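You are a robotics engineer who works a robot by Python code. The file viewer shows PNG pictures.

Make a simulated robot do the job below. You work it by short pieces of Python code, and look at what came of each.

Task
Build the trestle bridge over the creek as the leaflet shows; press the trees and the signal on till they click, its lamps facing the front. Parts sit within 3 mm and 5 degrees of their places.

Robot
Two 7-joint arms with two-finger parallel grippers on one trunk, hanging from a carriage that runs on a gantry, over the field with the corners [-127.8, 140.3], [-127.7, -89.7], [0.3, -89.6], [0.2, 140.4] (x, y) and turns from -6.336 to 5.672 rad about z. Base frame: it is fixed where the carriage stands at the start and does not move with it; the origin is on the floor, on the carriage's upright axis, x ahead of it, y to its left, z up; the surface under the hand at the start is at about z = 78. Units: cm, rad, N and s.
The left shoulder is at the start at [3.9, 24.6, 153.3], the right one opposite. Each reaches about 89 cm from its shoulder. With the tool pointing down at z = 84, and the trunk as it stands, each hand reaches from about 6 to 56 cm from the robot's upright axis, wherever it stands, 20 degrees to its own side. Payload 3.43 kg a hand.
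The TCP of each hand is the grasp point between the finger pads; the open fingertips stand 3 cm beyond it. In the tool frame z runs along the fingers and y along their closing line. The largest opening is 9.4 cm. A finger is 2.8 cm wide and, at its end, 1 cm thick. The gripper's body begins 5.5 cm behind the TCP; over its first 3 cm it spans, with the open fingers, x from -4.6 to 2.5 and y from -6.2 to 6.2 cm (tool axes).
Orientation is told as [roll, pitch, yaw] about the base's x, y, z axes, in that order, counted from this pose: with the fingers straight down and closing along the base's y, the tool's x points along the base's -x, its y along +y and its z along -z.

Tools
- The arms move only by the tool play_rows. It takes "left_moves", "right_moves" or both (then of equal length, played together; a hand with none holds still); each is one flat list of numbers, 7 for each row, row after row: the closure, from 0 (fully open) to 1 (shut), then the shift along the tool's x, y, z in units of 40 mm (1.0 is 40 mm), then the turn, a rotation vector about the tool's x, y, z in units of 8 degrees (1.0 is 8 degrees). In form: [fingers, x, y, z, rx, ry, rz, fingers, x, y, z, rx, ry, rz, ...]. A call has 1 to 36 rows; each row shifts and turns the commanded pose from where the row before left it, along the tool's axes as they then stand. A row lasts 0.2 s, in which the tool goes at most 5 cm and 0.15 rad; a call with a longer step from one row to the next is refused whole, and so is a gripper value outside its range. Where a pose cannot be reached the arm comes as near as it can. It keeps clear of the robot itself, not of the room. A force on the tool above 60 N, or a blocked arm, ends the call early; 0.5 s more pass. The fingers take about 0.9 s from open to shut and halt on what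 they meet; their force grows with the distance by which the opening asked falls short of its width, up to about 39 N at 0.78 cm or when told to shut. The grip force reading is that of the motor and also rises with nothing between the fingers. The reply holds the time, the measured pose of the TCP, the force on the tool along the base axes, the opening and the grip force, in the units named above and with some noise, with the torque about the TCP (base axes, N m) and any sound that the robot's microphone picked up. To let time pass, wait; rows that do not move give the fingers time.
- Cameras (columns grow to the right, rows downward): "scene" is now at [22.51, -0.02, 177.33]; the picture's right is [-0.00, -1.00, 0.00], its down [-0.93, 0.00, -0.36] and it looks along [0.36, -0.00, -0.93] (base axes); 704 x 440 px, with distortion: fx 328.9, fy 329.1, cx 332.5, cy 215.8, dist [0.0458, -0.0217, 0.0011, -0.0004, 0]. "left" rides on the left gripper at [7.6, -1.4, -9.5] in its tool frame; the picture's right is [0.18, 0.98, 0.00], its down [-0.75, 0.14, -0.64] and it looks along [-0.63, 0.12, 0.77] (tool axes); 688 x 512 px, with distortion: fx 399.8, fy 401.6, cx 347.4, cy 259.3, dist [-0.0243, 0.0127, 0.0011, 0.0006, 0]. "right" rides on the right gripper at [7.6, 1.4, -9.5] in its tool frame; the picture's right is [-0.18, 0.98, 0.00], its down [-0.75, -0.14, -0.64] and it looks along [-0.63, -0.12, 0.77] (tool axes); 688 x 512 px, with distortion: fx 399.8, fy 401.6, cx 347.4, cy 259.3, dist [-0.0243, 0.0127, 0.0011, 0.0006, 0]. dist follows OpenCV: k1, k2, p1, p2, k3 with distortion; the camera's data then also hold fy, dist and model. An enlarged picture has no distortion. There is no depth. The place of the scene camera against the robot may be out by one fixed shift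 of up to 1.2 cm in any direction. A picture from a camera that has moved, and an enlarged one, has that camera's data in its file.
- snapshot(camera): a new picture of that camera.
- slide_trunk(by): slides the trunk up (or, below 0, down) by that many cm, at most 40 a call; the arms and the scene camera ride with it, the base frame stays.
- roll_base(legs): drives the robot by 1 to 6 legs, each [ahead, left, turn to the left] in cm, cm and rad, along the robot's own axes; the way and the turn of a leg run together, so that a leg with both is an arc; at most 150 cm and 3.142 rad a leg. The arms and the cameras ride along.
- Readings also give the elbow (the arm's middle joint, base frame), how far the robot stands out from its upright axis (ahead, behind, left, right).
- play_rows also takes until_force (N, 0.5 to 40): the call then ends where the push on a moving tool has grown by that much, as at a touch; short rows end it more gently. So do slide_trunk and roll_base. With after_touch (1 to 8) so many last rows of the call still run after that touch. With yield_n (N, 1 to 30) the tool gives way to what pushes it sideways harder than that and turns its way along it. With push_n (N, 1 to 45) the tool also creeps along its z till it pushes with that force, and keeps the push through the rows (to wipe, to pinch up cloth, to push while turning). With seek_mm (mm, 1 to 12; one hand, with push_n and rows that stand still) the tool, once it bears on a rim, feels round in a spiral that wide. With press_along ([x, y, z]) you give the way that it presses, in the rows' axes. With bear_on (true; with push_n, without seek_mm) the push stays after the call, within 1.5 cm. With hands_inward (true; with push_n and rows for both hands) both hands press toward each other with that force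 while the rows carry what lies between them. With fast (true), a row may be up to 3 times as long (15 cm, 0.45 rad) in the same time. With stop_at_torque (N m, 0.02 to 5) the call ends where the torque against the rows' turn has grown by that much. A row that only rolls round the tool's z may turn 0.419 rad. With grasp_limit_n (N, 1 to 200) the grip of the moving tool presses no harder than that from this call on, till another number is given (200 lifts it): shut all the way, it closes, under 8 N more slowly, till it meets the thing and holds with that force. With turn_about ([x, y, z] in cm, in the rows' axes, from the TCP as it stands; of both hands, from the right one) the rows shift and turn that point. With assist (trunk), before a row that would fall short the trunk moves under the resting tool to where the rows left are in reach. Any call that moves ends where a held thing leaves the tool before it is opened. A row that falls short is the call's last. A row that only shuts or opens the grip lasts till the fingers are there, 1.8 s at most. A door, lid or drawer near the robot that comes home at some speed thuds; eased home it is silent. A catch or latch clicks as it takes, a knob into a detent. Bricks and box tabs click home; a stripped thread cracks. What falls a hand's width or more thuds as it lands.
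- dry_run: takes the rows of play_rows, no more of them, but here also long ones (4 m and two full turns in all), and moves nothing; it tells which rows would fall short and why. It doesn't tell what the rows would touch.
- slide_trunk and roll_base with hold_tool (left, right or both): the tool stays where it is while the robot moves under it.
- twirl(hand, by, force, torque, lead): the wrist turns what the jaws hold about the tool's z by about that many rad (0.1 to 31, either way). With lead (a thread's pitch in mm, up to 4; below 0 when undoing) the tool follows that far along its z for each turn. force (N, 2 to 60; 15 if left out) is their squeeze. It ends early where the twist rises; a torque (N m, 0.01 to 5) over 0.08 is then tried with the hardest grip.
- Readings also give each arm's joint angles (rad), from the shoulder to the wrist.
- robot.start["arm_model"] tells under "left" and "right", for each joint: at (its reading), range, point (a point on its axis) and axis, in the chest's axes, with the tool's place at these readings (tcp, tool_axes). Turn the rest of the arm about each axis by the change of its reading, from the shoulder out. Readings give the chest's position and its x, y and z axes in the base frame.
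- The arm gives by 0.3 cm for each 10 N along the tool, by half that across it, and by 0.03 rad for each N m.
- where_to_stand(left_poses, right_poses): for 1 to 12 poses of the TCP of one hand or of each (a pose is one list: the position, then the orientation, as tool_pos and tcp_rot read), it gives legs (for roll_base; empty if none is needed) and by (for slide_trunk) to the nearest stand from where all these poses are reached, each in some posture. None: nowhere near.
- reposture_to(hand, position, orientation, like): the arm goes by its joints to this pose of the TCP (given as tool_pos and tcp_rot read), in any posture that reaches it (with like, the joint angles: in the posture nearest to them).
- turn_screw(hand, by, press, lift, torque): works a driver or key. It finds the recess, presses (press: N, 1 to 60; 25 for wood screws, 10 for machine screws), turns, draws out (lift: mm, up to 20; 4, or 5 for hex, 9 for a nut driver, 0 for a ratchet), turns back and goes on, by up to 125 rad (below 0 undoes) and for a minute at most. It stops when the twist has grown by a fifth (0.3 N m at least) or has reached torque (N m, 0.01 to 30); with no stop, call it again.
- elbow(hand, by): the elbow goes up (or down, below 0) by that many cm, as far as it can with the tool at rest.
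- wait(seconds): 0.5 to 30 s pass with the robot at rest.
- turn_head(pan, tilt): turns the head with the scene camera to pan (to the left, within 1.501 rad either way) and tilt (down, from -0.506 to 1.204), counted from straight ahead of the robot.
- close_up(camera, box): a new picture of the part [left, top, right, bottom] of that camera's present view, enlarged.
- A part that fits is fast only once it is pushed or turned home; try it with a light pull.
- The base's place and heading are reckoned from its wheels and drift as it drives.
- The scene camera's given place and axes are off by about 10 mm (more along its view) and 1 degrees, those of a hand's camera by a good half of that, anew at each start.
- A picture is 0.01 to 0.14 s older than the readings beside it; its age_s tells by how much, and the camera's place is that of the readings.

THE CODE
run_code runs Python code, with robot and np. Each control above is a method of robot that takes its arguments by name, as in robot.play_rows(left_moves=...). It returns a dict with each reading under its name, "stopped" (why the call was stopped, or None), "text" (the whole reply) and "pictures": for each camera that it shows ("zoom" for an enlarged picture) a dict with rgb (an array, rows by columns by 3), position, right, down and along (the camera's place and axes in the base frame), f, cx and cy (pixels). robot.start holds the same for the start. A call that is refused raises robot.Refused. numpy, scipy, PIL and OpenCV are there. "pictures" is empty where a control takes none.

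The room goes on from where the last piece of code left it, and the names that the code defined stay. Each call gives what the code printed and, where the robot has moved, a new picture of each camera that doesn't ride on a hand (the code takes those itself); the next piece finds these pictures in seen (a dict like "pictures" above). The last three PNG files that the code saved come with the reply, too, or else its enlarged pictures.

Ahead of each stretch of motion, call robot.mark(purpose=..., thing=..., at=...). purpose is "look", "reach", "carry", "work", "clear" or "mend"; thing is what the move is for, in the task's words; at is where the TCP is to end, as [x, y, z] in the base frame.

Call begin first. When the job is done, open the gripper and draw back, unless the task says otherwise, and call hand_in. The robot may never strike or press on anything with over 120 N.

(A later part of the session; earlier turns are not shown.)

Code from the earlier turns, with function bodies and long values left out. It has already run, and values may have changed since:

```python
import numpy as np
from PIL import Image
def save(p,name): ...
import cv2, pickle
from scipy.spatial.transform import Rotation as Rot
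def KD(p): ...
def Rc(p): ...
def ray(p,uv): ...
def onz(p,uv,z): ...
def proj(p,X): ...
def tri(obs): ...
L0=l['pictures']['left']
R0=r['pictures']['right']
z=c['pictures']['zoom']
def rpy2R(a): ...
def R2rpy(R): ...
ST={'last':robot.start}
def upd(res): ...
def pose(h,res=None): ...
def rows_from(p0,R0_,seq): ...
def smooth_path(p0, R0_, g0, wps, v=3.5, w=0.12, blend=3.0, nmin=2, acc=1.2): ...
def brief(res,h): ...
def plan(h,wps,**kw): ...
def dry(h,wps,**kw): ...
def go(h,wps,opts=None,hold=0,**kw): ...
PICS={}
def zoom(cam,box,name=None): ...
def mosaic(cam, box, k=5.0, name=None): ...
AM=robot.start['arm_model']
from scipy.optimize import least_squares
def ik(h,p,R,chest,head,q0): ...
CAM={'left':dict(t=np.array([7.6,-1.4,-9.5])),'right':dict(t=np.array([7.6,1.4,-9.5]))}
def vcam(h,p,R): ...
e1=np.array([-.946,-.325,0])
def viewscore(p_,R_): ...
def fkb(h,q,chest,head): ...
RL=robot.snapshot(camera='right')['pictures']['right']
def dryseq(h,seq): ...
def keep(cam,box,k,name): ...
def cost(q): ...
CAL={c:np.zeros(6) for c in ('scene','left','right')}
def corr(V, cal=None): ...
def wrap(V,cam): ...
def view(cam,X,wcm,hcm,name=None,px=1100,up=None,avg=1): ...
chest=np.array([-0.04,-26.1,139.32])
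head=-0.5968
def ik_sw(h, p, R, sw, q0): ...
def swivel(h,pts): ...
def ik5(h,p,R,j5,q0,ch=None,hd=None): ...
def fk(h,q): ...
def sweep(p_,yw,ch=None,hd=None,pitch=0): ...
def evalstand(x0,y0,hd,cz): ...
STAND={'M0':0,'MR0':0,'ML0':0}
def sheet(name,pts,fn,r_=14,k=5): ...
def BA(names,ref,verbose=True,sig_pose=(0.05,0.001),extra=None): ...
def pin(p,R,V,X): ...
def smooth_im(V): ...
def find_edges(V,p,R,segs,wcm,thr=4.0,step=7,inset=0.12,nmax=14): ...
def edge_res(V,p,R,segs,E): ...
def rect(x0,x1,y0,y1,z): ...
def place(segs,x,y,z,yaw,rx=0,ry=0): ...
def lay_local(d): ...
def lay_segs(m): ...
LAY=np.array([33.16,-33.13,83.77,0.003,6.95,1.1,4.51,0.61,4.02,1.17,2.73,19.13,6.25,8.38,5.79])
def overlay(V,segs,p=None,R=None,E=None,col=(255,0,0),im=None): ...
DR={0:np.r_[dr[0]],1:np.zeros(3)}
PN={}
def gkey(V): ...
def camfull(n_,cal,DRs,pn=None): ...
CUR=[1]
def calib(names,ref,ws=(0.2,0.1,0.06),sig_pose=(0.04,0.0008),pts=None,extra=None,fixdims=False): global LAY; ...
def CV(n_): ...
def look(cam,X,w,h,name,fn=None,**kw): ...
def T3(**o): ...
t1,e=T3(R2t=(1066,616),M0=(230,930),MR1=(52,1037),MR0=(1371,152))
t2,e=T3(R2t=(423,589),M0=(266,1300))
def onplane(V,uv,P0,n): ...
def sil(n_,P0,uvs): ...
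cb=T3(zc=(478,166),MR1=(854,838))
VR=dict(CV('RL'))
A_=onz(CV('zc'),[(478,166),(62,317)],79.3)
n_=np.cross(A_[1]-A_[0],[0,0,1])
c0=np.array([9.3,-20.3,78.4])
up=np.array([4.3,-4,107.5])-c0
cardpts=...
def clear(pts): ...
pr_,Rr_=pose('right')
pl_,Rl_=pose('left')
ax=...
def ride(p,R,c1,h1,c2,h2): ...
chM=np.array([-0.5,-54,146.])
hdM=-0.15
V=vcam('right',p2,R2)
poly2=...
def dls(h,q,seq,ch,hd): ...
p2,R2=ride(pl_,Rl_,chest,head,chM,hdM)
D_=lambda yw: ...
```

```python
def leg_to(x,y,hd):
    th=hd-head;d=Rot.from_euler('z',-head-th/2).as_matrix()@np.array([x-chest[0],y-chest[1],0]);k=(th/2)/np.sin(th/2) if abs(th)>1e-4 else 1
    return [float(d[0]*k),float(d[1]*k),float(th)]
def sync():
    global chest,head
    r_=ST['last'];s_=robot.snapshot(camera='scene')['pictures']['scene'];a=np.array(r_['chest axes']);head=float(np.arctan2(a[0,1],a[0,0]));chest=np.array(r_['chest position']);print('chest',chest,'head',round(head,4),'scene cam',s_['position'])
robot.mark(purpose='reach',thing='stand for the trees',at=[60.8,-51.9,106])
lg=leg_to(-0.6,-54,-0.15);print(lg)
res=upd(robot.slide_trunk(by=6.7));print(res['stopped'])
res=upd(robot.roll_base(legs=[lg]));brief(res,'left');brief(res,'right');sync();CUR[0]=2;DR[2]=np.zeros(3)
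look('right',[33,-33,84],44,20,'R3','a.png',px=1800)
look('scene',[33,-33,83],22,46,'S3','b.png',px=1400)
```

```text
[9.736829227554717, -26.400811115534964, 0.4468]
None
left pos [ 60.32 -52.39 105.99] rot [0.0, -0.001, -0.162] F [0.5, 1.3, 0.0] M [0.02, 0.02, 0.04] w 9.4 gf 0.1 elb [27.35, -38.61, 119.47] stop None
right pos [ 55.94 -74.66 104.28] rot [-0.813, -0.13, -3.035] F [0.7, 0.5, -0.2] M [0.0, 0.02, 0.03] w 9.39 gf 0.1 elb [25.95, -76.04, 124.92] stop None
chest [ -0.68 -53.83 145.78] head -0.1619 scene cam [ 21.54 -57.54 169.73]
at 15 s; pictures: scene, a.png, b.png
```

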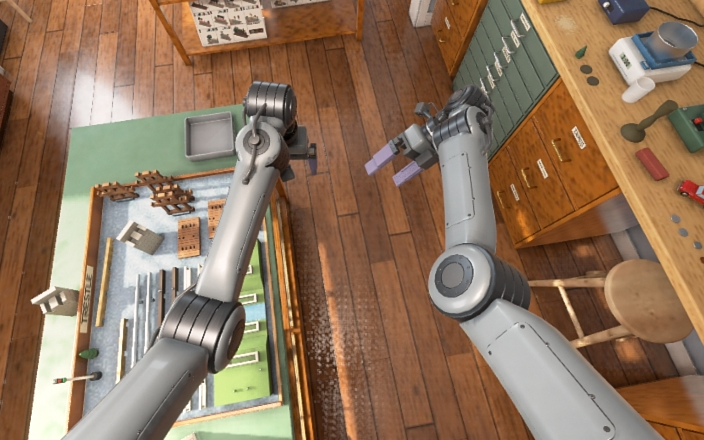

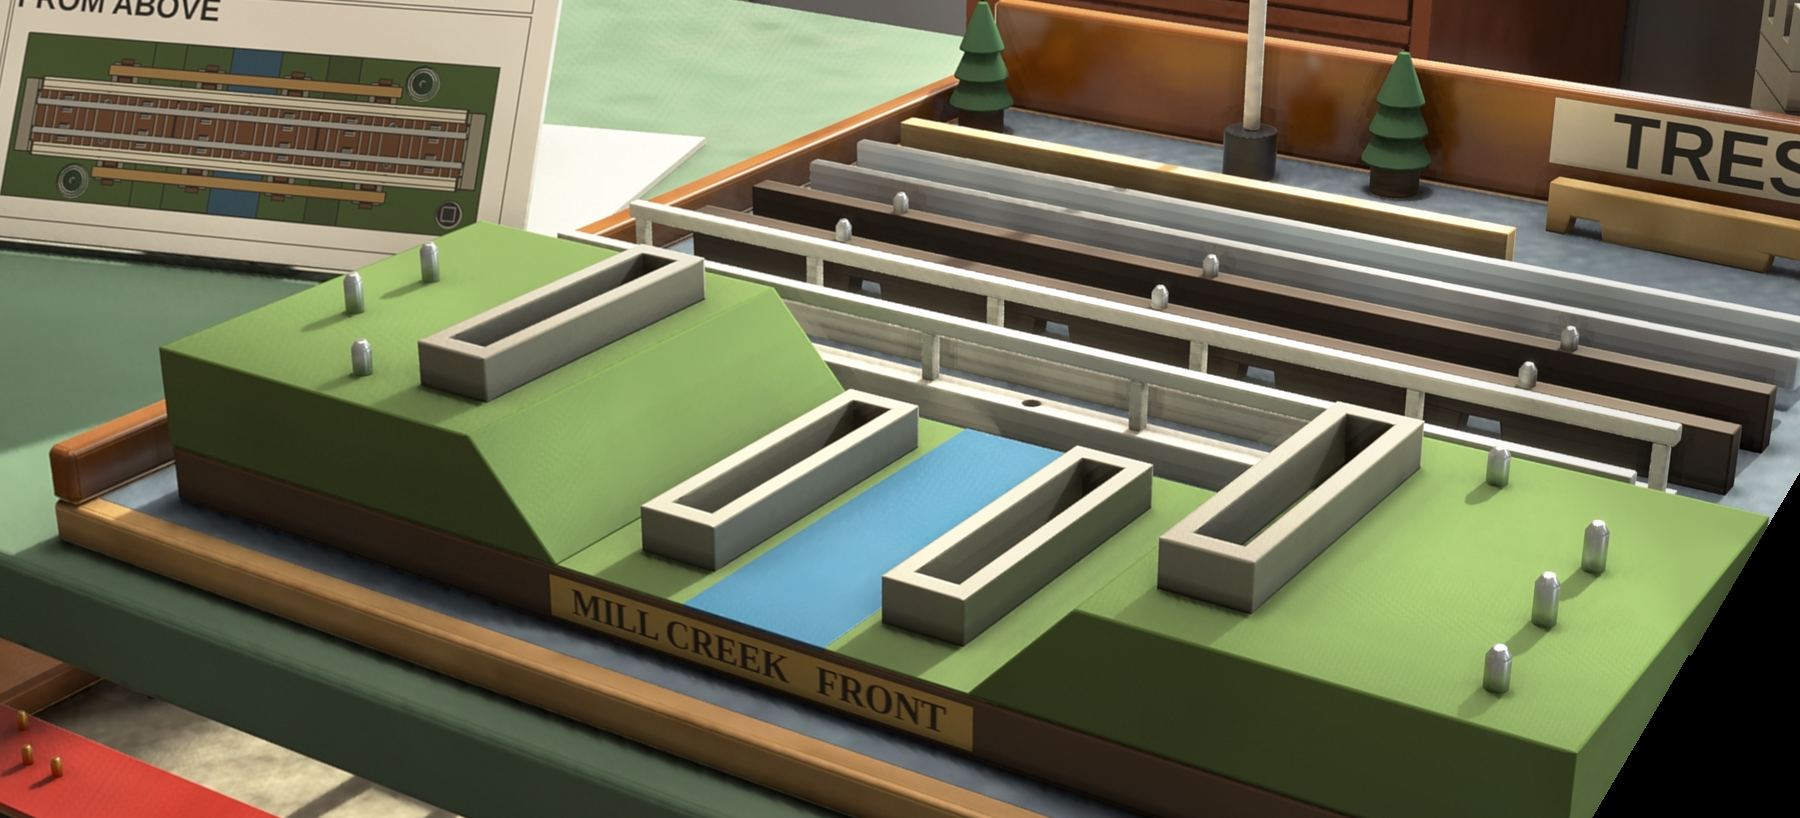

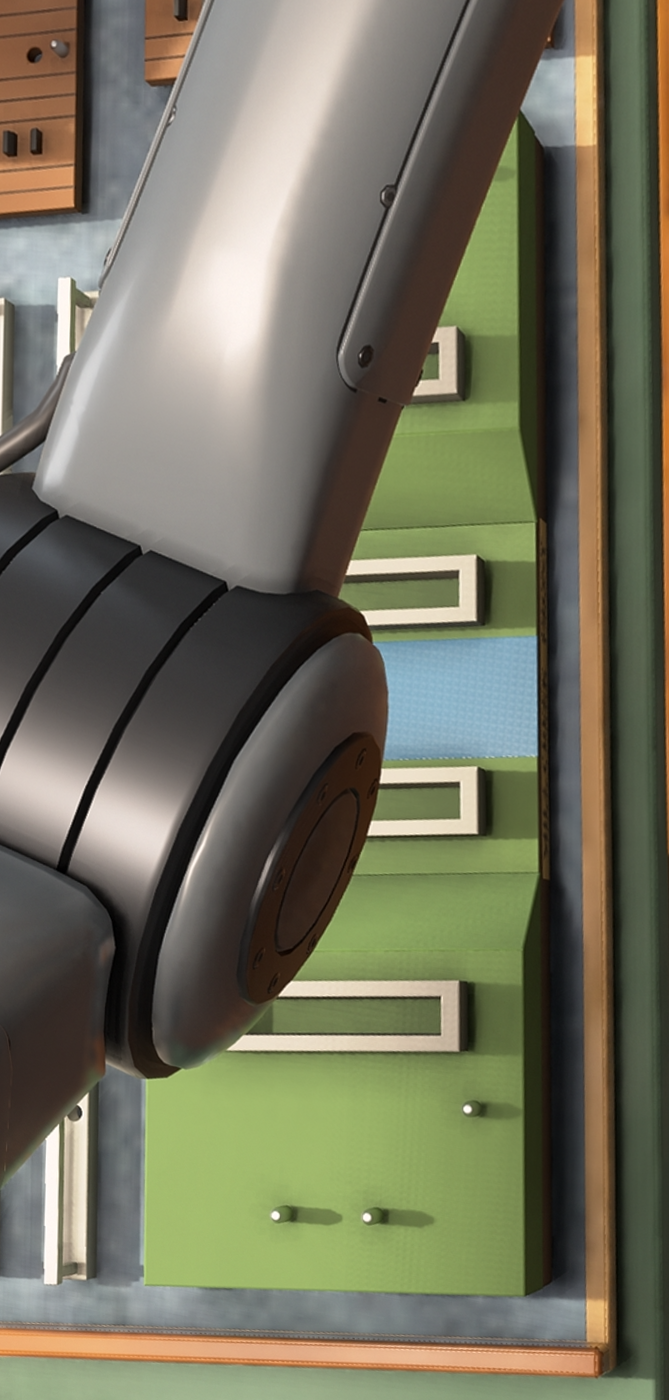

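```python
def Tst(d,p):return Rot.from_euler('z',d[2]).as_matrix()@(np.array(p,float)-[30,-30,0])+[30+d[0],-30+d[1],0]
def Tinv(d,p):return Rot.from_euler('z',-d[2]).as_matrix()@(np.array(p,float)-[30+d[0],-30+d[1],0])+[30,-30,0]
def rebase(s):
    d=DR[s].copy()
    for k in list(DR):
        o=Tinv(d,Tst(DR[k],[30,-30,0]));DR[k]=np.array([o[0]-30,o[1]+30,DR[k][2]-d[2]])
    LAY[:3]=Tinv(d,LAY[:3]);LAY[3]-=d[2];print('rebased by',d[:2],np.degrees(d[2]).round(2),'LAY',LAY[:3],np.degrees(LAY[3]).round(2))
def Lw(u,v,w=0):return Rot.from_euler('z',LAY[3]).as_matrix()@np.array([u,v,w],float)+LAY[:3]
def wL(p):return Rot.from_euler('z',-LAY[3]).as_matrix()@(np.array(p,float)-LAY[:3])
def register(names,s,ws=(0.6,0.3,0.12,0.06),segs=None):
    sg=lay_segs(LAY) if segs is None else segs
    for w in ws:
        EE={n_:find_edges(PICS[n_],*camfull(n_,CAL,DR),sg,w) for n_ in names}
        def f(x):
            d=dict(DR);d[s]=x;return np.concatenate([edge_res(PICS[n_],*camfull(n_,CAL,d),sg,EE[n_]) for n_ in names])
        r_=least_squares(f,DR[s],loss='cauchy',f_scale=max(1,w*10));DR[s]=r_.x
    print('register',DR[s][:2],np.degrees(DR[s][2]).round(2),len(r_.fun),'med',np.median(abs(r_.fun)).round(2))
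pk={(-1.5*7-1.1,-4.5):(419,341),(1.5*7+1.1,-4.5):(1254,562),(1.5*7-1.1,-4.5):(1159,537),(-1.5*7+1.1,4.5):(704,256)}
def f(x):
    d=dict(DR);d[2]=x;return (pin(*camfull('R3',CAL,d),PICS['R3'],[Lw(u,v,1.2) for u,v in pk])-np.array(list(pk.values()))).ravel()
s=least_squares(f,np.zeros(3));DR[2]=s.x;print(s.x,s.fun)
register(['R3','S3'],2,ws=(0.2,0.1));rebase(2)
robot.mark(purpose='reach',thing='first tree',at=[30.6,3.9,84])
res=go('left',[([39,-30,101],D_(0.2),0.0)]);print(res['left_joint angles'],res['chest position'])
look('left',[45,-31,84],30,30,'L3','a.png',px=1200)
```

```text
[-0.06  0.25  0.  ] [-2.49 -2.32  0.69  0.51  0.36  0.05  1.32  0.11]
register [-0.04  0.26] -0.01 582 med 0.61
rebased by [-0.04  0.26] -0.01 LAY [ 33.33 -33.42  83.82] -0.09
left pos [ 42.35 -33.83 102.03] rot [0.0, -0.001, 0.136] F [0.4, -0.1, 0.6] M [-0.03, -0.01, 0.02] w 9.4 gf 0.0 elb [8.26, -36.17, 112.26] stop None
   left hand out of reach, approached as far as the arm can: row 10 (row 10: the arm would meet the robot's body; short by 3.0 cm and 0.035 rad) | left joints allow a turn about the tool's z of: [0.0, -3.142]
[-0.037, -0.19, 0.281, 1.984, -0.503, -1.934, 0.48] [-0.71, -54.0, 145.79]
at 18 s; pictures: scene, a.png
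```

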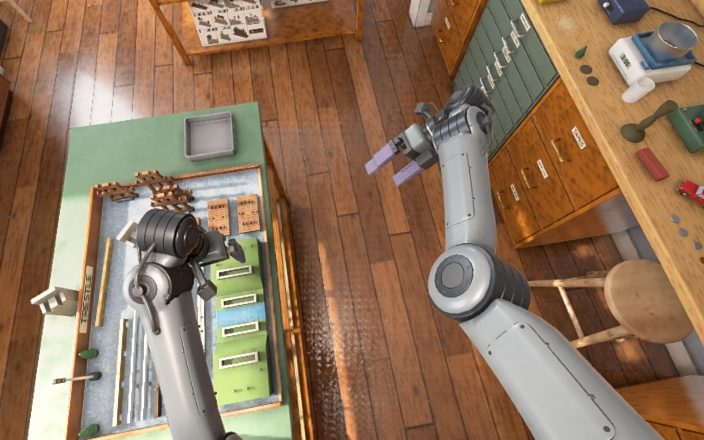

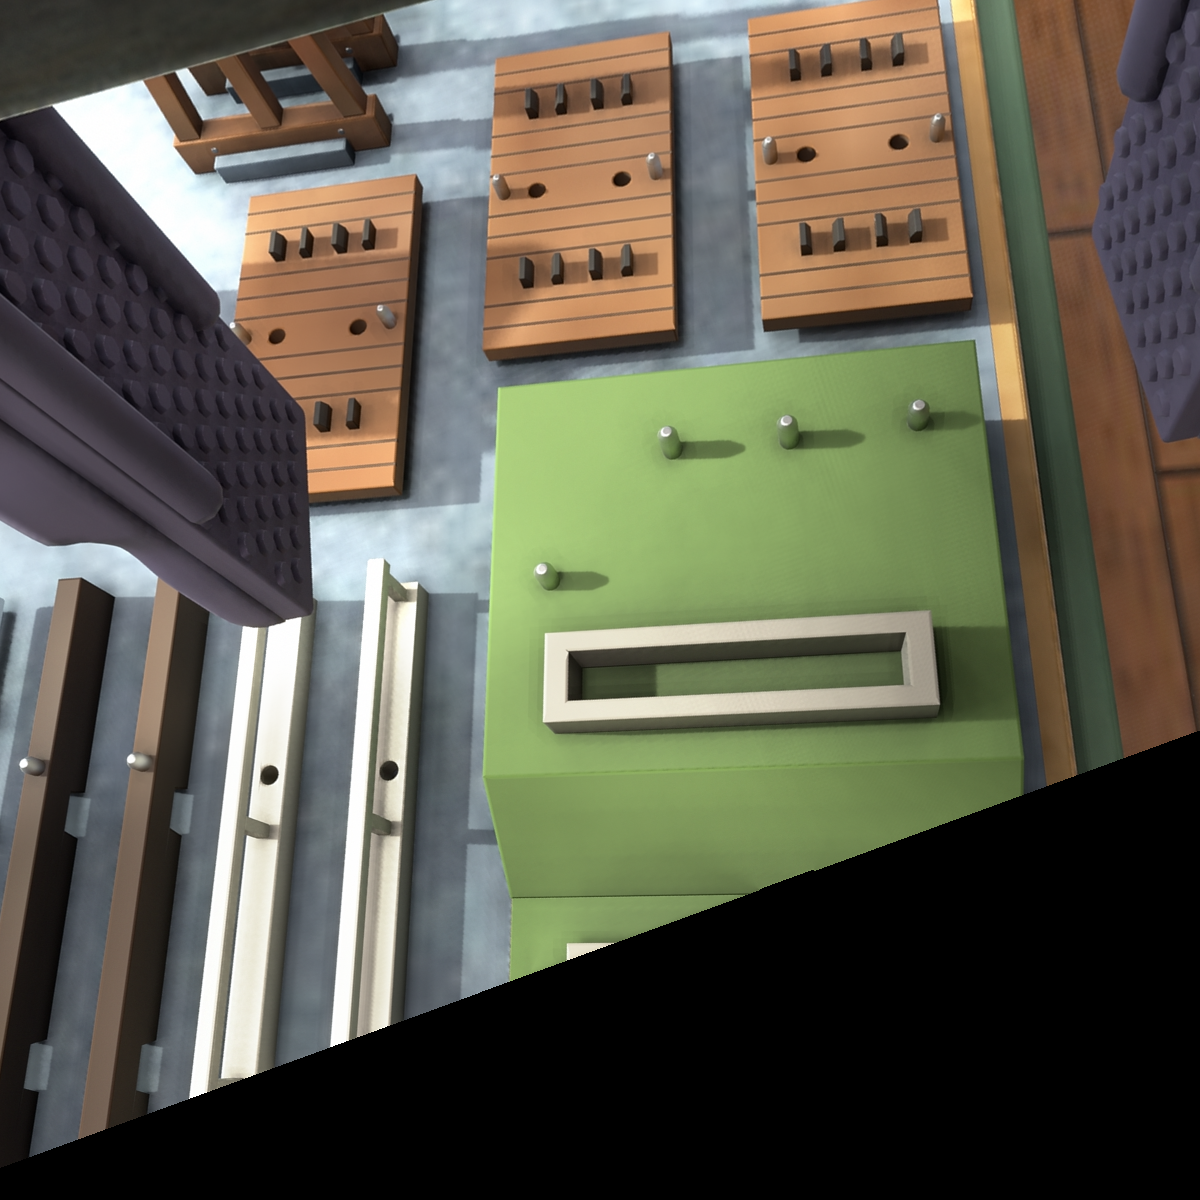

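```python
pk={(10.5-1.1,4.5,1.2):(543,722),(10.5+1.1,4.5,1.2):(545,633),(10.5+1.1,-4.5,1.2):(932,612),(10.5-1.1,-4.5,1.2):(939,704),(19.17,6.28,0):(498,388),(19.17,-6.28,0):(975,341)}
def f(x):
    c=dict(CAL);c['left']=x;return np.r_[(pin(*camfull('L3',c,DR),PICS['L3'],[Lw(*k) for k in pk])-np.array(list(pk.values()))).ravel(),x/[.5,.5,.5,.01,.01,.01]]
s=least_squares(f,np.zeros(6));CAL['left']=s.x;print(s.x,s.fun[:12])
LN=['R2','S2','M1','MR1','M0','MR0','R3','S3','L3']
calib(LN,2,ws=(0.1,0.06))
r_=dry('left',[([36,-15,100],D_(0.8),0.3),([30.6,3.9,99],D_(1.57),0.62)]);print(r_.keys())
```

```text
[ 0.33  0.87  0.83 -0.    0.01 -0.  ] [-0.22  0.07 -0.11 -0.11 -0.82 -1.29  0.97  1.03  0.58 -0.06 -0.45  0.26]
scene [-0.24 -0.52  0.72] [-0.31 -1.28  0.64] sd [0.15 0.16 0.22] [0.1  0.08 0.09]
left [0.3  0.73 0.78] [-0.36  0.59  0.15] sd [0.18 0.12 0.1 ] [0.15 0.18 0.14]
right [ 0.22 -0.36  0.49] [ 0.1 -0.1 -0.3] sd [0.06 0.1  0.09] [0.06 0.07 0.04]
LAY [ 33.24 -33.38  83.87] -0.05 [ 6.98  1.1   4.49  0.61  3.9   1.19  2.79 19.14  6.28  8.38  5.78] sd [0.09 0.17 0.13] drift {0: (array([ 0.18, -0.38]), np.float64(0.01)), 1: (array([-0.07, -0.19]), np.float64(0.08)), 2: (array([0., 0.]), np.float64(0.0))}
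R2 307 med 0.12 in1 0.99  pn [ 0.01 -0.03 -0.02] [ 0.   -0.01  0.06]
S2 283 med 0.17 in1 0.99  pn [ 0.01  0.   -0.02] [-0.01 -0.   -0.01]
M1 257 med 0.10 in1 1.00  pn [-0.    0.01  0.02] [-0.01  0.01 -0.  ]
MR1 153 med 0.14 in1 1.00  pn [-0.    0.02  0.02] [ 0.01  0.01 -0.03]
M0 174 med 0.25 in1 0.79  pn [ 0.   -0.01  0.  ] [ 0.01  0.01 -0.  ]
MR0 248 med 0.12 in1 0.92  pn [-0.   -0.02  0.01] [0.01 0.   0.  ]
R3 298 med 0.16 in1 0.98  pn [-0.    0.02 -0.  ] [-0.03 -0.   -0.02]
S3 127 med 0.32 in1 0.74  pn [-0.01 -0.01 -0.  ] [ 0.01 -0.01  0.02]
L3 91 med 0.10 in1 0.98  pn [0. 0. 0.] [-0.  0.  0.]
15 rows: every row is in reach
dict_keys(['stopped', 'text', 'every row is in reach', 'pictures'])
at 18 s; pictures: scene
```

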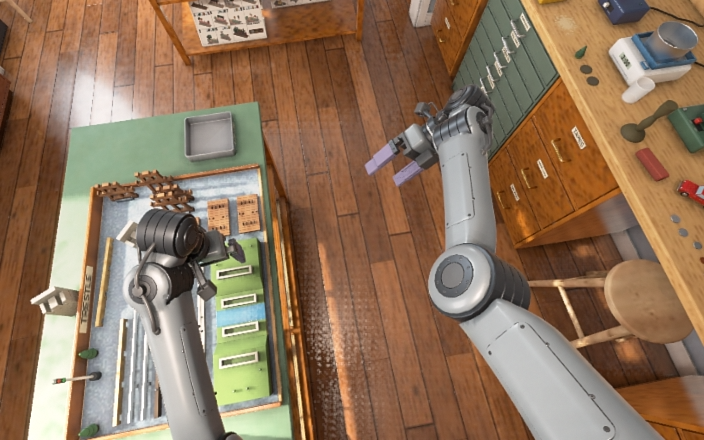

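```python
def rawview(cam,box,k,name):
    V=wrap(mosaic(cam,box,k,name),cam);V['res']=ST['last'];STAND[name]=CUR[0];return V
a=rawview('left',[120,90,230,220],5,'FLa');b=rawview('left',[410,140,520,270],5,'FLb')
c=rawview('right',[150,180,260,310],5,'FRa');d=rawview('right',[440,135,550,265],5,'FRb')
def tipov(V,h):
    Vc=corr(V);p,R=Vc['position'],Rc(Vc);Rt=V['rawR']@CAM[h]['R'].T;pt=V['rawp']-Rt@CAM[h]['t']
    sg=[(pt+Rt@np.array(A),pt+Rt@np.array(B)) for y in (-4.7,4.7) for A,B in (([-1.4,y,3],[1.4,y,3]),([1.4,y,3],[1.4,y,0]),([-1.4,y,3],[-1.4,y,0]))]
    return overlay(V,sg)
Image.fromarray(np.vstack([np.hstack([tipov(a,'left'),tipov(b,'left')]),np.hstack([tipov(c,'right'),tipov(d,'right')])])).save('a.png')
```

```text
at 18 s; pictures: a.png
```

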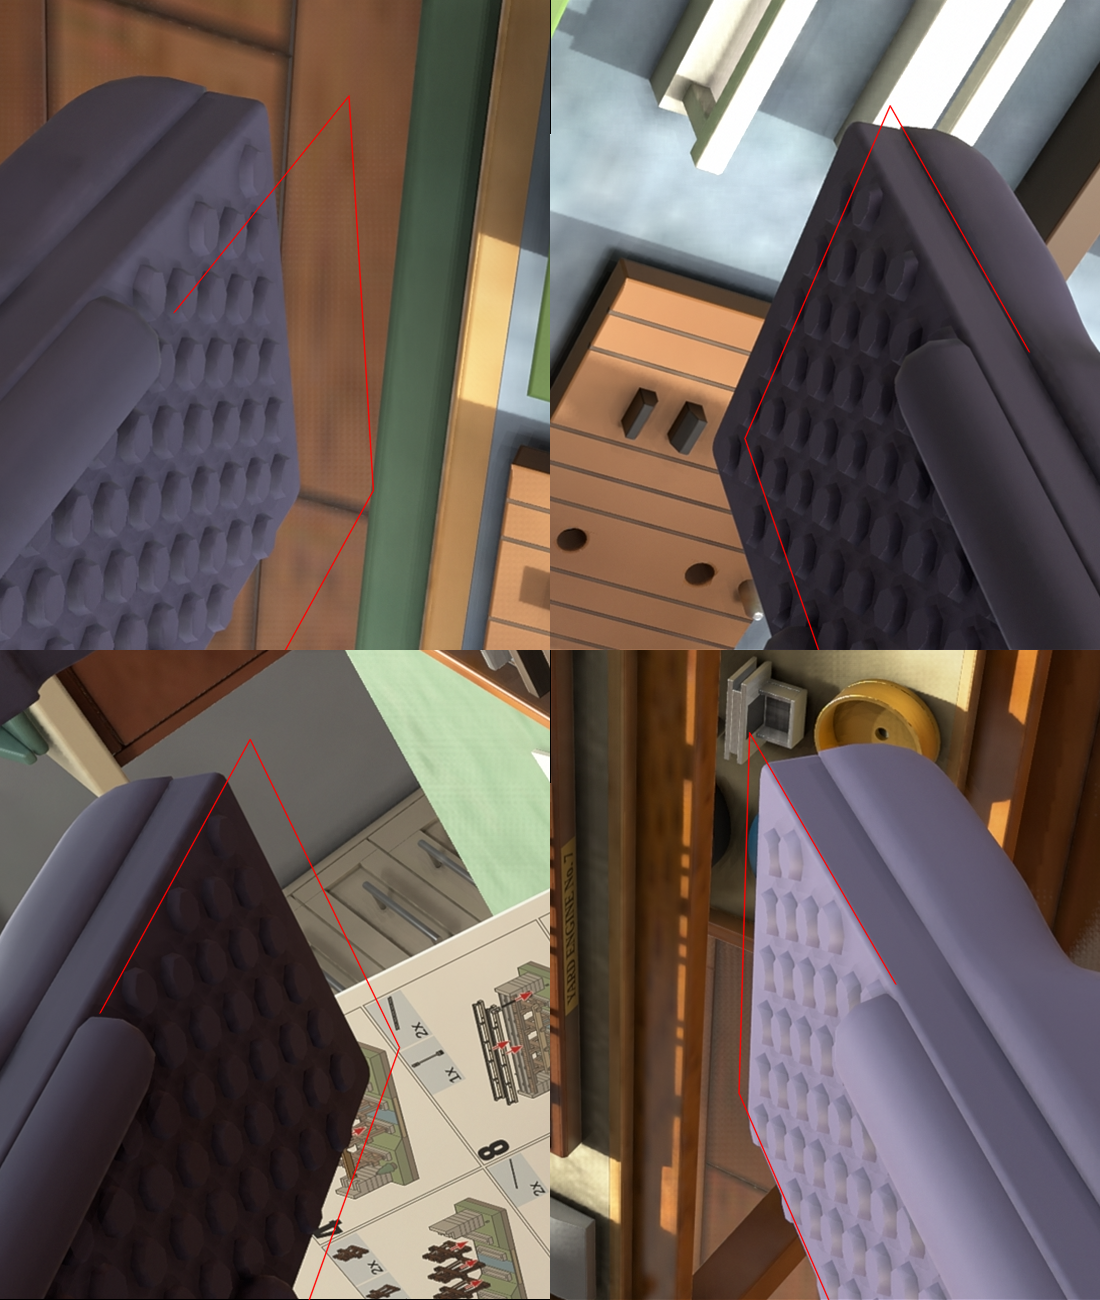

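```python
FO={'FLa':(-1,[(266,98),(300,503)]),'FLb':(1,[(302,116),(162,455)]),'FRa':(-1,[(226,118),(373,428)]),'FRb':(1,[(212,110),(199,475)])}
for h,P_ in (('left',L0),('right',R0)):pass
# nominal mount rotation, averaged over the readings so far
def mount(h):
    Rs=[];ts=[]
    for n_,V in PICS.items():
        if V.get('cam')==h and 'res' in V:
            p,R=pose(h,V['res']);Rs.append(R.T@V['rawR']);ts.append(R.T@(V['rawp']-p))
    return Rot.from_matrix(Rs).mean().as_matrix(),np.array(ts)
for h in ('left','right'):
    Rm,ts=mount(h);print(h,np.round(Rm,4).tolist(),np.unique(ts.round(2),axis=0).tolist())
def finger_res(cal,hw,dl,zt):
    r_=[]
    for n_,(sg,uv) in FO.items():
        V=PICS[n_];h=V['cam'];c=cal[h];R=CAM[h]['R']@Rot.from_rotvec(c[3:]).as_matrix();p=CAM[h]['t']+CAM[h]['R']@c[:3]
        r_.append((pin(p,R,V,[[hw,sg*(4.7+dl),zt],[-hw,sg*(4.7+dl),zt]])-uv).ravel())
    return np.concatenate(r_)
def f(x):
    cal={'left':x[:6],'right':x[6:12]}
    return np.r_[finger_res(cal,*x[12:])/3,(x[3:6]-CAL['left'][3:])/.003,(x[9:12]-CAL['right'][3:])/.001,(x[12]-1.4)/.05,(x[13]-.06)/.05,(x[14]-3)/.05]
s=least_squares(f,np.r_[CAL['left'],CAL['right'],1.4,.05,3]);print(s.x[:3],np.degrees(s.x[3:6]),s.x[6:9],np.degrees(s.x[9:12]),s.x[12:],s.fun[:16]*3)
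```

```text
left [[0.1834, -0.7529, -0.6321], [0.983, 0.1415, 0.1167], [0.0016, -0.6428, 0.7661]] [[7.55, -1.44, -9.64], [7.71, -1.5, -9.49], [7.74, -1.43, -9.61]]
right [[-0.1835, -0.7536, -0.6312], [0.983, -0.1403, -0.1183], [0.0006, -0.6422, 0.7666]] [[7.43, 1.6, -9.47], [7.45, 1.64, -9.51], [7.54, 1.55, -9.45], [7.62, 1.56, -9.41]]
[0.66 0.62 0.98] [-0.32  0.6   0.14] [ 0.27 -0.6   0.7 ] [ 0.1  -0.1  -0.33] [1.41 0.06 3.  ] [-0.89  1.49  0.57 -1.31  1.96  0.46 -1.73 -0.96 -3.35  1.21  4.57  1.38 -0.56 -0.76 -0.09 -1.68]
at 18 s; pictures: none, as the robot has not moved
```

```python
for h,sg in (('left',-1),('right',1)):
    a=np.radians(10.6)*sg;p40=np.radians(40)
    rt=np.array([-np.sin(a),np.cos(a),0]);al=np.array([-np.cos(a)*np.sin(p40),-np.sin(a)*np.sin(p40),np.cos(p40)])
    CAM[h]['R']=np.array([rt,np.cross(al,rt),al]).T;CAM[h]['t']=np.array([7.6,1.42*sg,-9.52]);print(np.degrees(Rot.from_matrix(CAM[h]['R'].T@mount(h)[0]).as_rotvec()))
def toolof(V):
    h=V['cam'];Rt=V['rawR']@CAM[h]['R'].T;return V['rawp']-Rt@CAM[h]['t'],Rt
def tpose(h):return toolof(wrap(robot.snapshot(camera=h)['pictures'][h],h))
_pose_old=pose
def pose(h,res=None):
    return _pose_old(h,res) if res is not None else tpose(h)
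print(pose('left'),ST['last']['left_tool_pos'])
def dryw(h,pts):
    p,R=pose(h);t=robot.dry_run(**{h+'_moves':rows_from(p,R,[(np.array(a,float),B,0) for a,B in pts])})['text'];print(t);return 'every row' in t
yT=1.57
dryw('left',[([36,-15,100],D_(0.8)),([30.6,3.9,99],D_(yT)),([30.6,3.9,84],D_(yT)),([30.6,3.9,92],D_(yT)),([20,-38,93],D_(0)),([20,-38,88.5],D_(0)),([20,-38,94],D_(0)),([20,-12,94],D_(1.1)),([14.1,2.2,92],D_(yT)),([14.1,2.2,84],D_(yT)),([14.1,2.2,91],D_(yT)),([22,-10,93],D_(1.1)),([46.6,-28.5,92],D_(0)),([46.6,-28.5,88.5],D_(0))])
dryw('left',[([36,-15,100],D_(0.8)),([30.6,3.9,99],D_(yT)),([30.6,3.9,84],D_(yT)),([30.6,3.9,92],D_(yT)),([46.6,-28.5,92],D_(0)),([46.6,-28.5,88.5],D_(0)),([46.6,-28.5,94],D_(0)),([22,-10,94],D_(1.1)),([14.1,2.2,92],D_(yT)),([14.1,2.2,84],D_(yT)),([14.1,2.2,91],D_(yT)),([20,-12,94],D_(1.1)),([20,-38,93],D_(0)),([20,-38,88.5],D_(0))])
```

```text
[ 0.   -0.09 -0.03]
[ 0.05 -0.01 -0.04]
(array([ 42.26, -33.94, 102.  ]), array([[-0.99, -0.14,  0.  ],
       [-0.14,  0.99, -0.  ],
       [-0.  , -0.  , -1.  ]])) [42.35, -33.83, 102.03]
left hand would fall short: row 5 (row 5: the arm would meet the robot's body; short by 30.4 cm and 1.1 rad; another posture of the arm reaches the last pose; with assist the robot looks for a place from which the rows are in reach)
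left hand would fall short: row 8 (row 8: the arm would meet the robot's body; short by 13.4 cm and 0.489 rad; another posture of the arm reaches the last pose; with assist the robot looks for a place from which the rows are in reach)
at 18 s; pictures: scene
```

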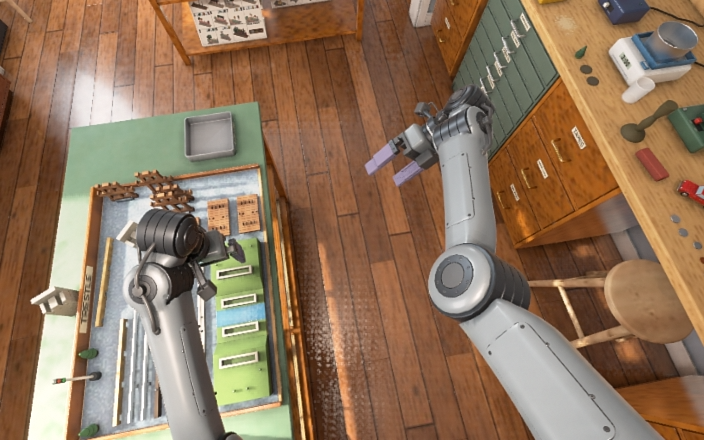

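```python
def sim(h,q,seq,ch,hd,wq,we,qn=None,wn=0):
    Rz=Rot.from_euler('z',hd).as_matrix();out=[];q=np.array(q,float);rg=np.array(AM[h]['range'])
    for p,R,*_ in seq:
        pl=Rz.T@(p-ch);Rl=Rz.T@R;qs=q.copy();es=fk(h,q)[2][3]
        def f(x):
            a,B,P=fk(h,x);return np.r_[a-pl,20*Rot.from_matrix(B.T@Rl).as_rotvec(),0.3*np.array(wq)*(x-qs),we*(P[3]-es),wn*(x-(qs if qn is None else qn))]
        s=least_squares(f,np.clip(q,rg[:,0]+1e-3,rg[:,1]-1e-3),bounds=(rg[:,0],rg[:,1]),max_nfev=20);q=s.x
        out.append((q.copy(),np.linalg.norm(s.fun[:6]),fk(h,q)[2]@Rz.T+ch))
    return out
qa=np.array([0.585,-0.126,-0.216,1.204,0.072,-1.803,0.18]);pa,Ra,_=fkb('left',qa,chest,head);pb,Rb=pose('left')
seq=smooth_path(pa,Ra,0,[(pb,Rb,0)])
print(ST['last']['left_joint angles'])
for wq,we in (([1]*7,0),([1]*7,.02),([1]*7,.06),([3,3,2,2,1,1,1],0),([3,3,1,1,.3,.3,.3],0),([1,1,1,1,3,1,1],0),([1,3,.5,1,1,1,.3],0)):
    print(wq,we,sim('left',qa,seq,chest,head,wq,we)[-1][0])
for j5 in (-.5,0,.5,1):
    q,e,pts=ik5('left',pb,Rb,j5,ST['last']['left_joint angles']);print(j5,q,round(e,2),pts[3])
```

```text
[-0.037, -0.19, 0.281, 1.984, -0.503, -1.934, 0.48]
[1, 1, 1, 1, 1, 1, 1] 0 [-0.09  0.05 -0.01  2.    0.16 -1.91  0.16]
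[1, 1, 1, 1, 1, 1, 1] 0.02 [-0.09  0.04  0.    2.    0.13 -1.91  0.18]
[1, 1, 1, 1, 1, 1, 1] 0.06 [-0.09 -0.03  0.08  2.   -0.05 -1.91  0.27]
[3, 3, 2, 2, 1, 1, 1] 0 [-0.08  0.09 -0.06  2.    0.26 -1.92  0.11]
[3, 3, 1, 1, 0.3, 0.3, 0.3] 0 [-0.09  0.06 -0.02  2.    0.17 -1.92  0.16]
[1, 1, 1, 1, 3, 1, 1] 0 [-0.09  0.03  0.02  2.    0.09 -1.91  0.2 ]
[1, 3, 0.5, 1, 1, 1, 0.3] 0 [-0.09 -0.02  0.08  2.   -0.05 -1.91  0.26]
-0.5 [-0.04 -0.19  0.28  1.99 -0.5  -1.93  0.48] 0.0 [  7.86 -36.   112.27]
0 [-0.09 -0.01  0.06  2.    0.   -1.91  0.24] 0.0 [  7.34 -30.24 111.76]
0.5 [-0.06  0.18 -0.16  1.99  0.5  -1.93  0.  ] 0.0 [  9.05 -24.72 112.25]
1 [ 0.03  0.38 -0.41  1.95  1.   -2.01 -0.22] 0.0 [ 12.98 -19.5  113.99]
at 18 s; pictures: none, as the robot has not moved
```

```python
def cl(w):return float(np.clip(1-w/9.4,0,1))
def dgo(h,wps,opts=None,hold=0,**kw):
    rows,seq=plan(h,wps,**kw)
    k=int(np.ceil(len(seq)/36));sub=seq[::-1][::k][::-1];p,R=pose(h)
    t=robot.dry_run(**{h+'_moves':rows_from(p,R,sub)})['text']
    if 'every row' not in t:print('NOT MOVED:',t);return None
    return go(h,wps,opts,hold,**kw)
res=dgo('left',[([36,-15,100],D_(0.8),0.2),([30.9,3.4,96.5],D_(1.57),cl(3.4))]);print(res['left_joint angles'],pose('left')[0])
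look('left',[29,3,83],16,14,'L4','a.png',px=1000,up=[0,1,0])
look('right',[29,3,88],22,22,'R4','b.png',px=900)
look('scene',[33,-28,83],34,46,'S4','c.png',px=1400)
```

```text
left pos [31.32  3.34 96.35] rot [0.001, -0.002, 1.565] F [0.5, -0.2, -0.3] M [0.01, 0.0, -0.02] w 3.86 gf 0.2 elb [10.57, -25.95, 112.08] stop None
   left joints allow a turn about the tool's z of: [0.873, -3.316]
[0.024, 0.059, 1.105, 1.688, 0.007, -1.751, 0.616] [31.34  3.24 96.58]
at 22 s; pictures: scene, a.png, b.png, c.png
```

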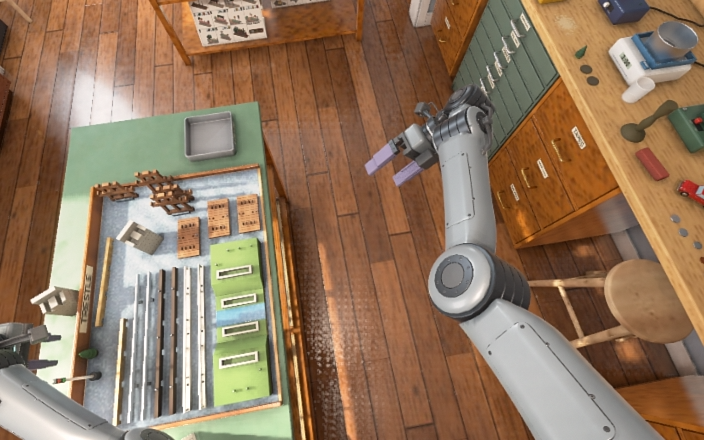

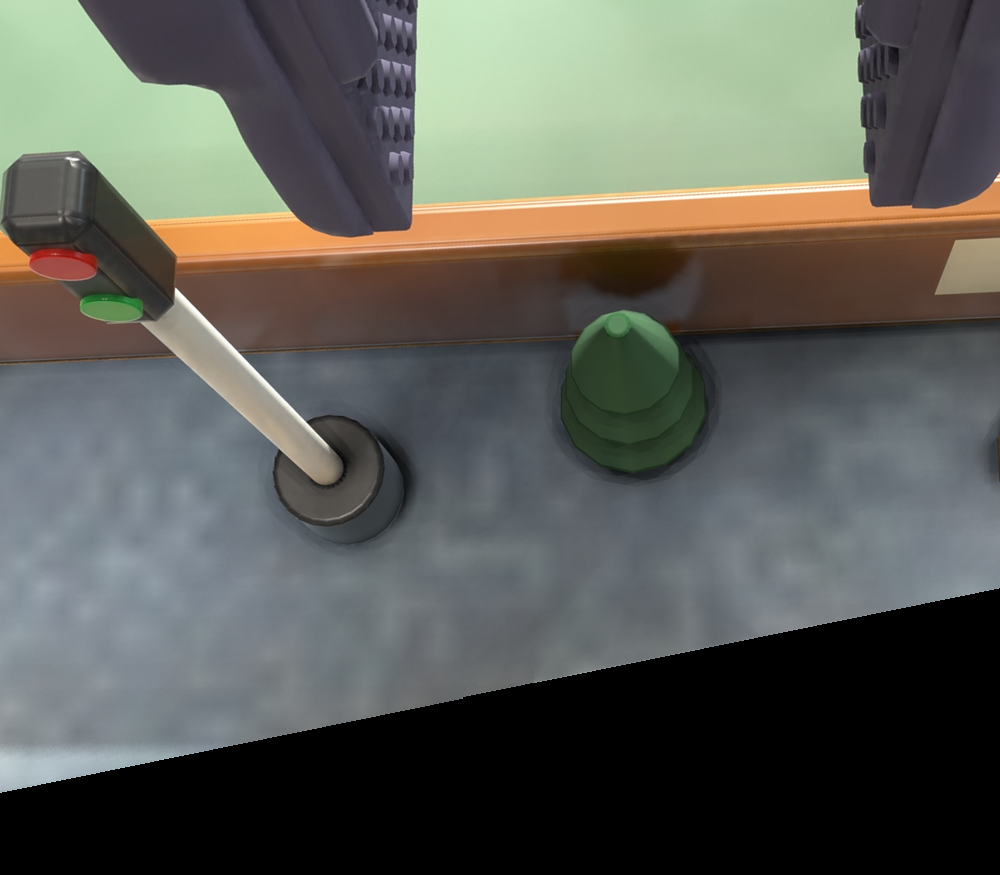

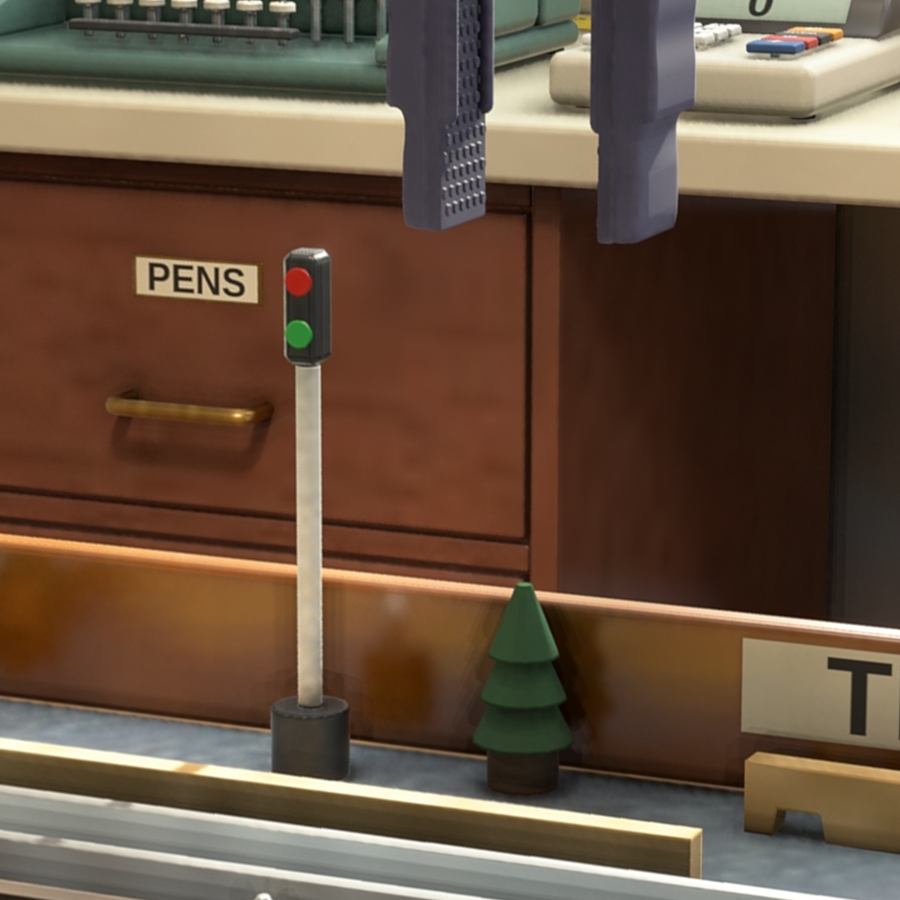

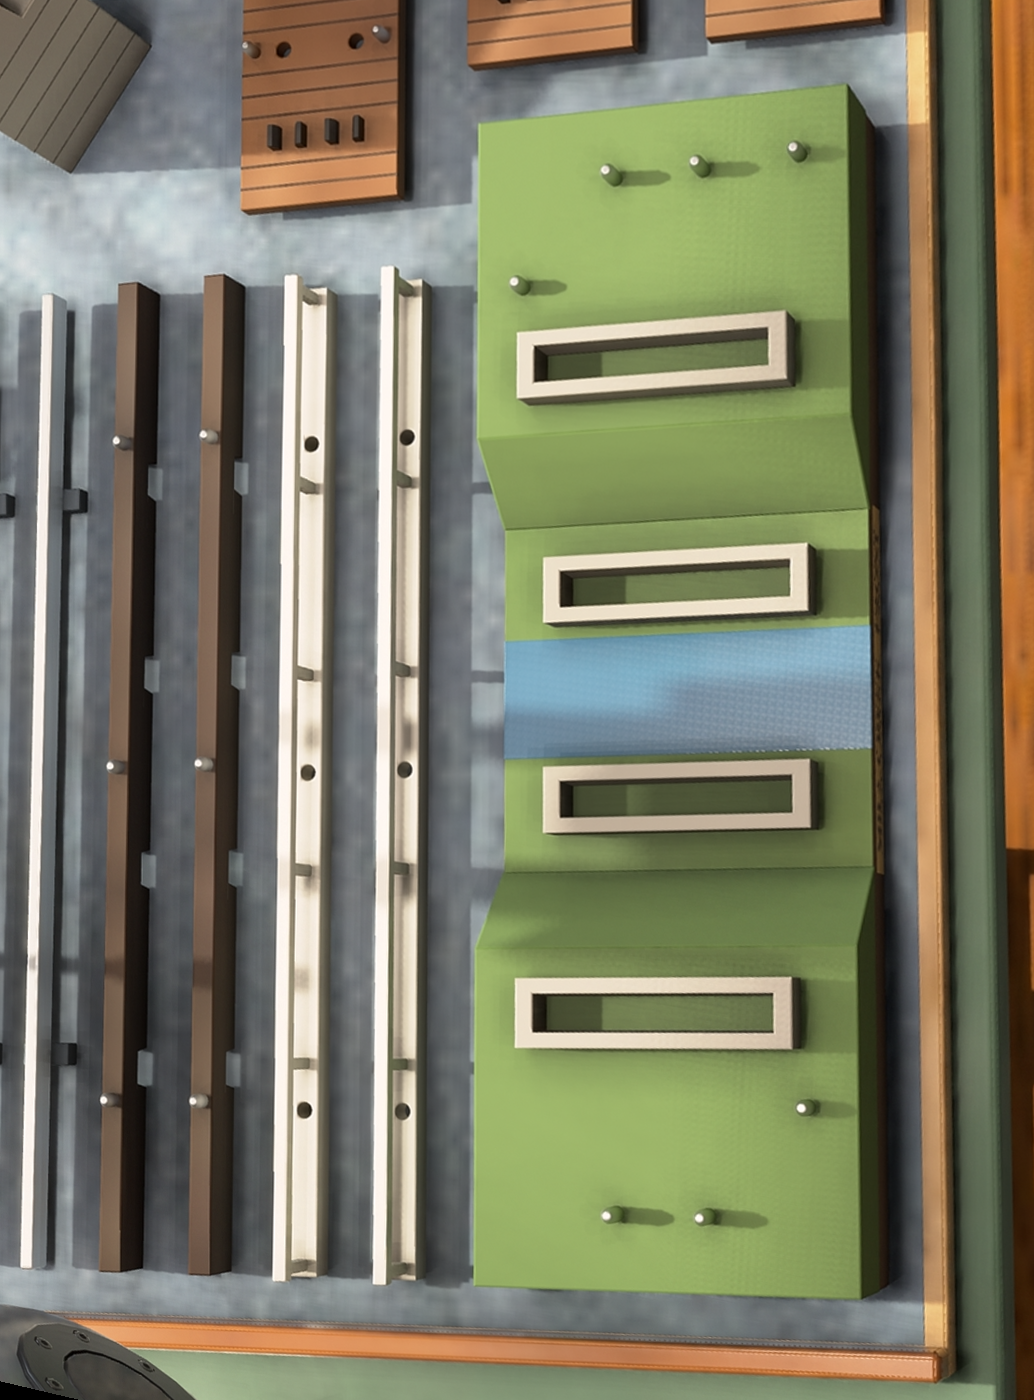

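```python
res=upd(robot.wait(seconds=0.5));brief(res,'left');print(pose('left')[0])
wL4=res['left_grip_width']
PTS={'L4':dict(t1=(617,323),sb=(329,470)),'R4':dict(t1=(524,584),sb=(310,706)),'R2t':dict(t1=(1066,617),sb=(849,744)),'MR0':dict(t1=(1371,152)),'MR1':dict(t1=(52,1036),sb=(232,969))}
pL4,RL4=toolof(PICS['L4'])
def extra(cal,X):
    r_=finger_res(cal,1.41,0.06,ZT[0])/5
    p,R=camfull('R4',cal,DR,PN.get(gkey(PICS['R4'])))
    e=pin(p,R,PICS['R4'],[pL4+RL4@np.array([sx*1.41,wL4/2+.06,ZT[0]]) for sx in (1,-1)])-np.array([(442,228),(486,213)])
    ZT[1:]=[e,r_*5];return np.r_[r_,e.ravel()/3]
ZT=[2.9]
LN=['R2','S2','M1','MR1','M0','MR0','R3','S4','L3']
for zt in (3.0,2.8):
    ZT[0]=zt;X=calib(LN,2,ws=(0.06,),pts=PTS,extra=extra,sig_pose=(0.05,0.001));print(X,ZT)
```

```text
left pos [31.31  3.36 96.34] rot [0.001, -0.002, 1.567] F [0.4, 0.2, 0.0] M [0.0, 0.03, 0.02] w 3.44 gf 0.1 elb [10.57, -25.95, 112.08] stop None
[31.33  3.25 96.58]
scene [-0.49 -0.47  0.71] [-0.36 -1.22  0.65] sd [0.12 0.14 0.09] [0.09 0.08 0.06]
left [0.71 0.57 0.99] [-0.43  0.51  0.17] sd [0.05 0.04 0.04] [0.14 0.15 0.1 ]
right [ 0.3  -0.61  0.65] [ 0.13 -0.21 -0.31] sd [0.02 0.02 0.04] [0.03 0.03 0.04]
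LAY [ 33.21 -33.    83.52] -0.15 [ 7.    1.1   4.51  0.61  3.91  1.2   2.8  19.21  6.3   8.41  5.8 ] sd [0.04 0.04 0.04] drift {0: (array([0.23, 0.02]), np.float64(-0.08)), 1: (array([-0.12, -0.05]), np.float64(0.03)), 2: (array([0., 0.]), np.float64(0.0))}
R2 307 med 0.14 in1 0.99  pn [ 0.09 -0.01 -0.03] [-0.01  0.04  0.08]
S2 283 med 0.19 in1 0.99  pn [ 0.01  0.02 -0.02] [-0.02 -0.   -0.01]
M1 257 med 0.11 in1 1.00  pn [-0.    0.01  0.  ] [-0.02  0.    0.01]
MR1 153 med 0.15 in1 1.00 pts rms 0.9 pn [-0.08  0.03  0.01] [ 0.03 -0.01 -0.04]
M0 173 med 0.24 in1 0.80  pn [ 0.01 -0.02  0.01] [ 0.04  0.02 -0.02]
MR0 248 med 0.12 in1 0.92 pts rms 0.3 pn [ 0.01 -0.01 -0.02] [-0.    0.01  0.01]
R3 299 med 0.17 in1 0.97  pn [0.01 0.03 0.01] [-0.    0.03  0.  ]
S4 209 med 0.16 in1 0.87  pn [-0.02 -0.01  0.01] [ 0.   -0.02  0.02]
L3 91 med 0.15 in1 0.97  pn [-0.03  0.04  0.02] [-0.02 -0.01  0.  ]
L4 pts rms 0.1 pn [0.01 0.02 0.  ] [-0.01  0.01  0.  ]
R4 pts rms 0.3 pn [0.01 0.01 0.01] [-0.03  0.04  0.  ]
R2t pts rms 0.3 pn [ 0.09 -0.01 -0.03] [-0.01  0.04  0.08]
{'t1': array([30.6 ,  4.26, 84.31]), 'sb': array([25.34,  3.02, 80.94])} [3.0, array([[ 0.54, -1.83],
       [ 1.84, -3.33]]), array([-1.65,  1.35,  1.15, -1.57,  2.85, -1.22, -0.94, -2.32,  0.34, -0.33,  7.9 , -1.34, -3.47, -0.99, -2.04, -2.69])]
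scene [-0.51 -0.55  0.47] [-0.34 -1.16  0.68] sd [0.12 0.13 0.09] [0.09 0.07 0.06]
left [0.74 0.69 0.85] [-0.43  0.39  0.16] sd [0.05 0.04 0.04] [0.14 0.15 0.11]
right [ 0.32 -0.49  0.51] [ 0.15 -0.29 -0.31] sd [0.02 0.02 0.04] [0.03 0.03 0.04]
LAY [ 33.22 -33.02  83.64] -0.21 [ 7.01  1.11  4.52  0.61  3.92  1.2   2.8  19.24  6.32  8.42  5.81] sd [0.04 0.04 0.04] drift {0: (array([0.24, 0.06]), np.float64(-0.09)), 1: (array([-0.15, -0.04]), np.float64(0.03)), 2: (array([0., 0.]), np.float64(0.0))}
R2 307 med 0.16 in1 0.98  pn [ 0.05 -0.04 -0.05] [0.01 0.06 0.09]
S2 282 med 0.19 in1 0.99  pn [ 0.    0.01 -0.02] [-0.02 -0.    0.01]
M1 257 med 0.13 in1 1.00  pn [-0.    0.01 -0.  ] [-0.02 -0.    0.02]
MR1 154 med 0.15 in1 1.00 pts rms 0.7 pn [-0.03  0.03  0.04] [ 0.01  0.03 -0.03]
M0 173 med 0.25 in1 0.79  pn [ 0.   -0.01  0.02] [ 0.03  0.   -0.01]
MR0 248 med 0.12 in1 0.92 pts rms 0.4 pn [ 0.   -0.01 -0.02] [0.   0.02 0.02]
R3 298 med 0.16 in1 0.97  pn [-0.01  0.04  0.03] [0.01 0.05 0.01]
S4 255 med 0.20 in1 0.81  pn [-0. -0.  0.] [-0.    0.   -0.01]
L3 91 med 0.16 in1 0.98  pn [-0.03  0.03  0.03] [-0.01 -0.01  0.01]
L4 pts rms 0.1 pn [-0.01  0.01  0.  ] [-0.01 -0.   -0.  ]
R4 pts rms 0.3 pn [0.02 0.01 0.02] [-0.03  0.05  0.01]
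R2t pts rms 0.2 pn [ 0.05 -0.04 -0.05] [0.01 0.06 0.09]
{'t1': array([30.65,  4.29, 84.45]), 'sb': array([25.38,  3.05, 81.08])} [2.8, array([[ 1.71, -3.96],
       [ 2.88, -5.32]]), array([-1.93,  1.55,  1.4 , -1.36,  3.85, -1.35,  0.14, -1.99,  0.3 ,  0.09,  8.19, -0.67, -2.02, -1.19, -0.39, -2.21])]
at 22 s; pictures: scene
```

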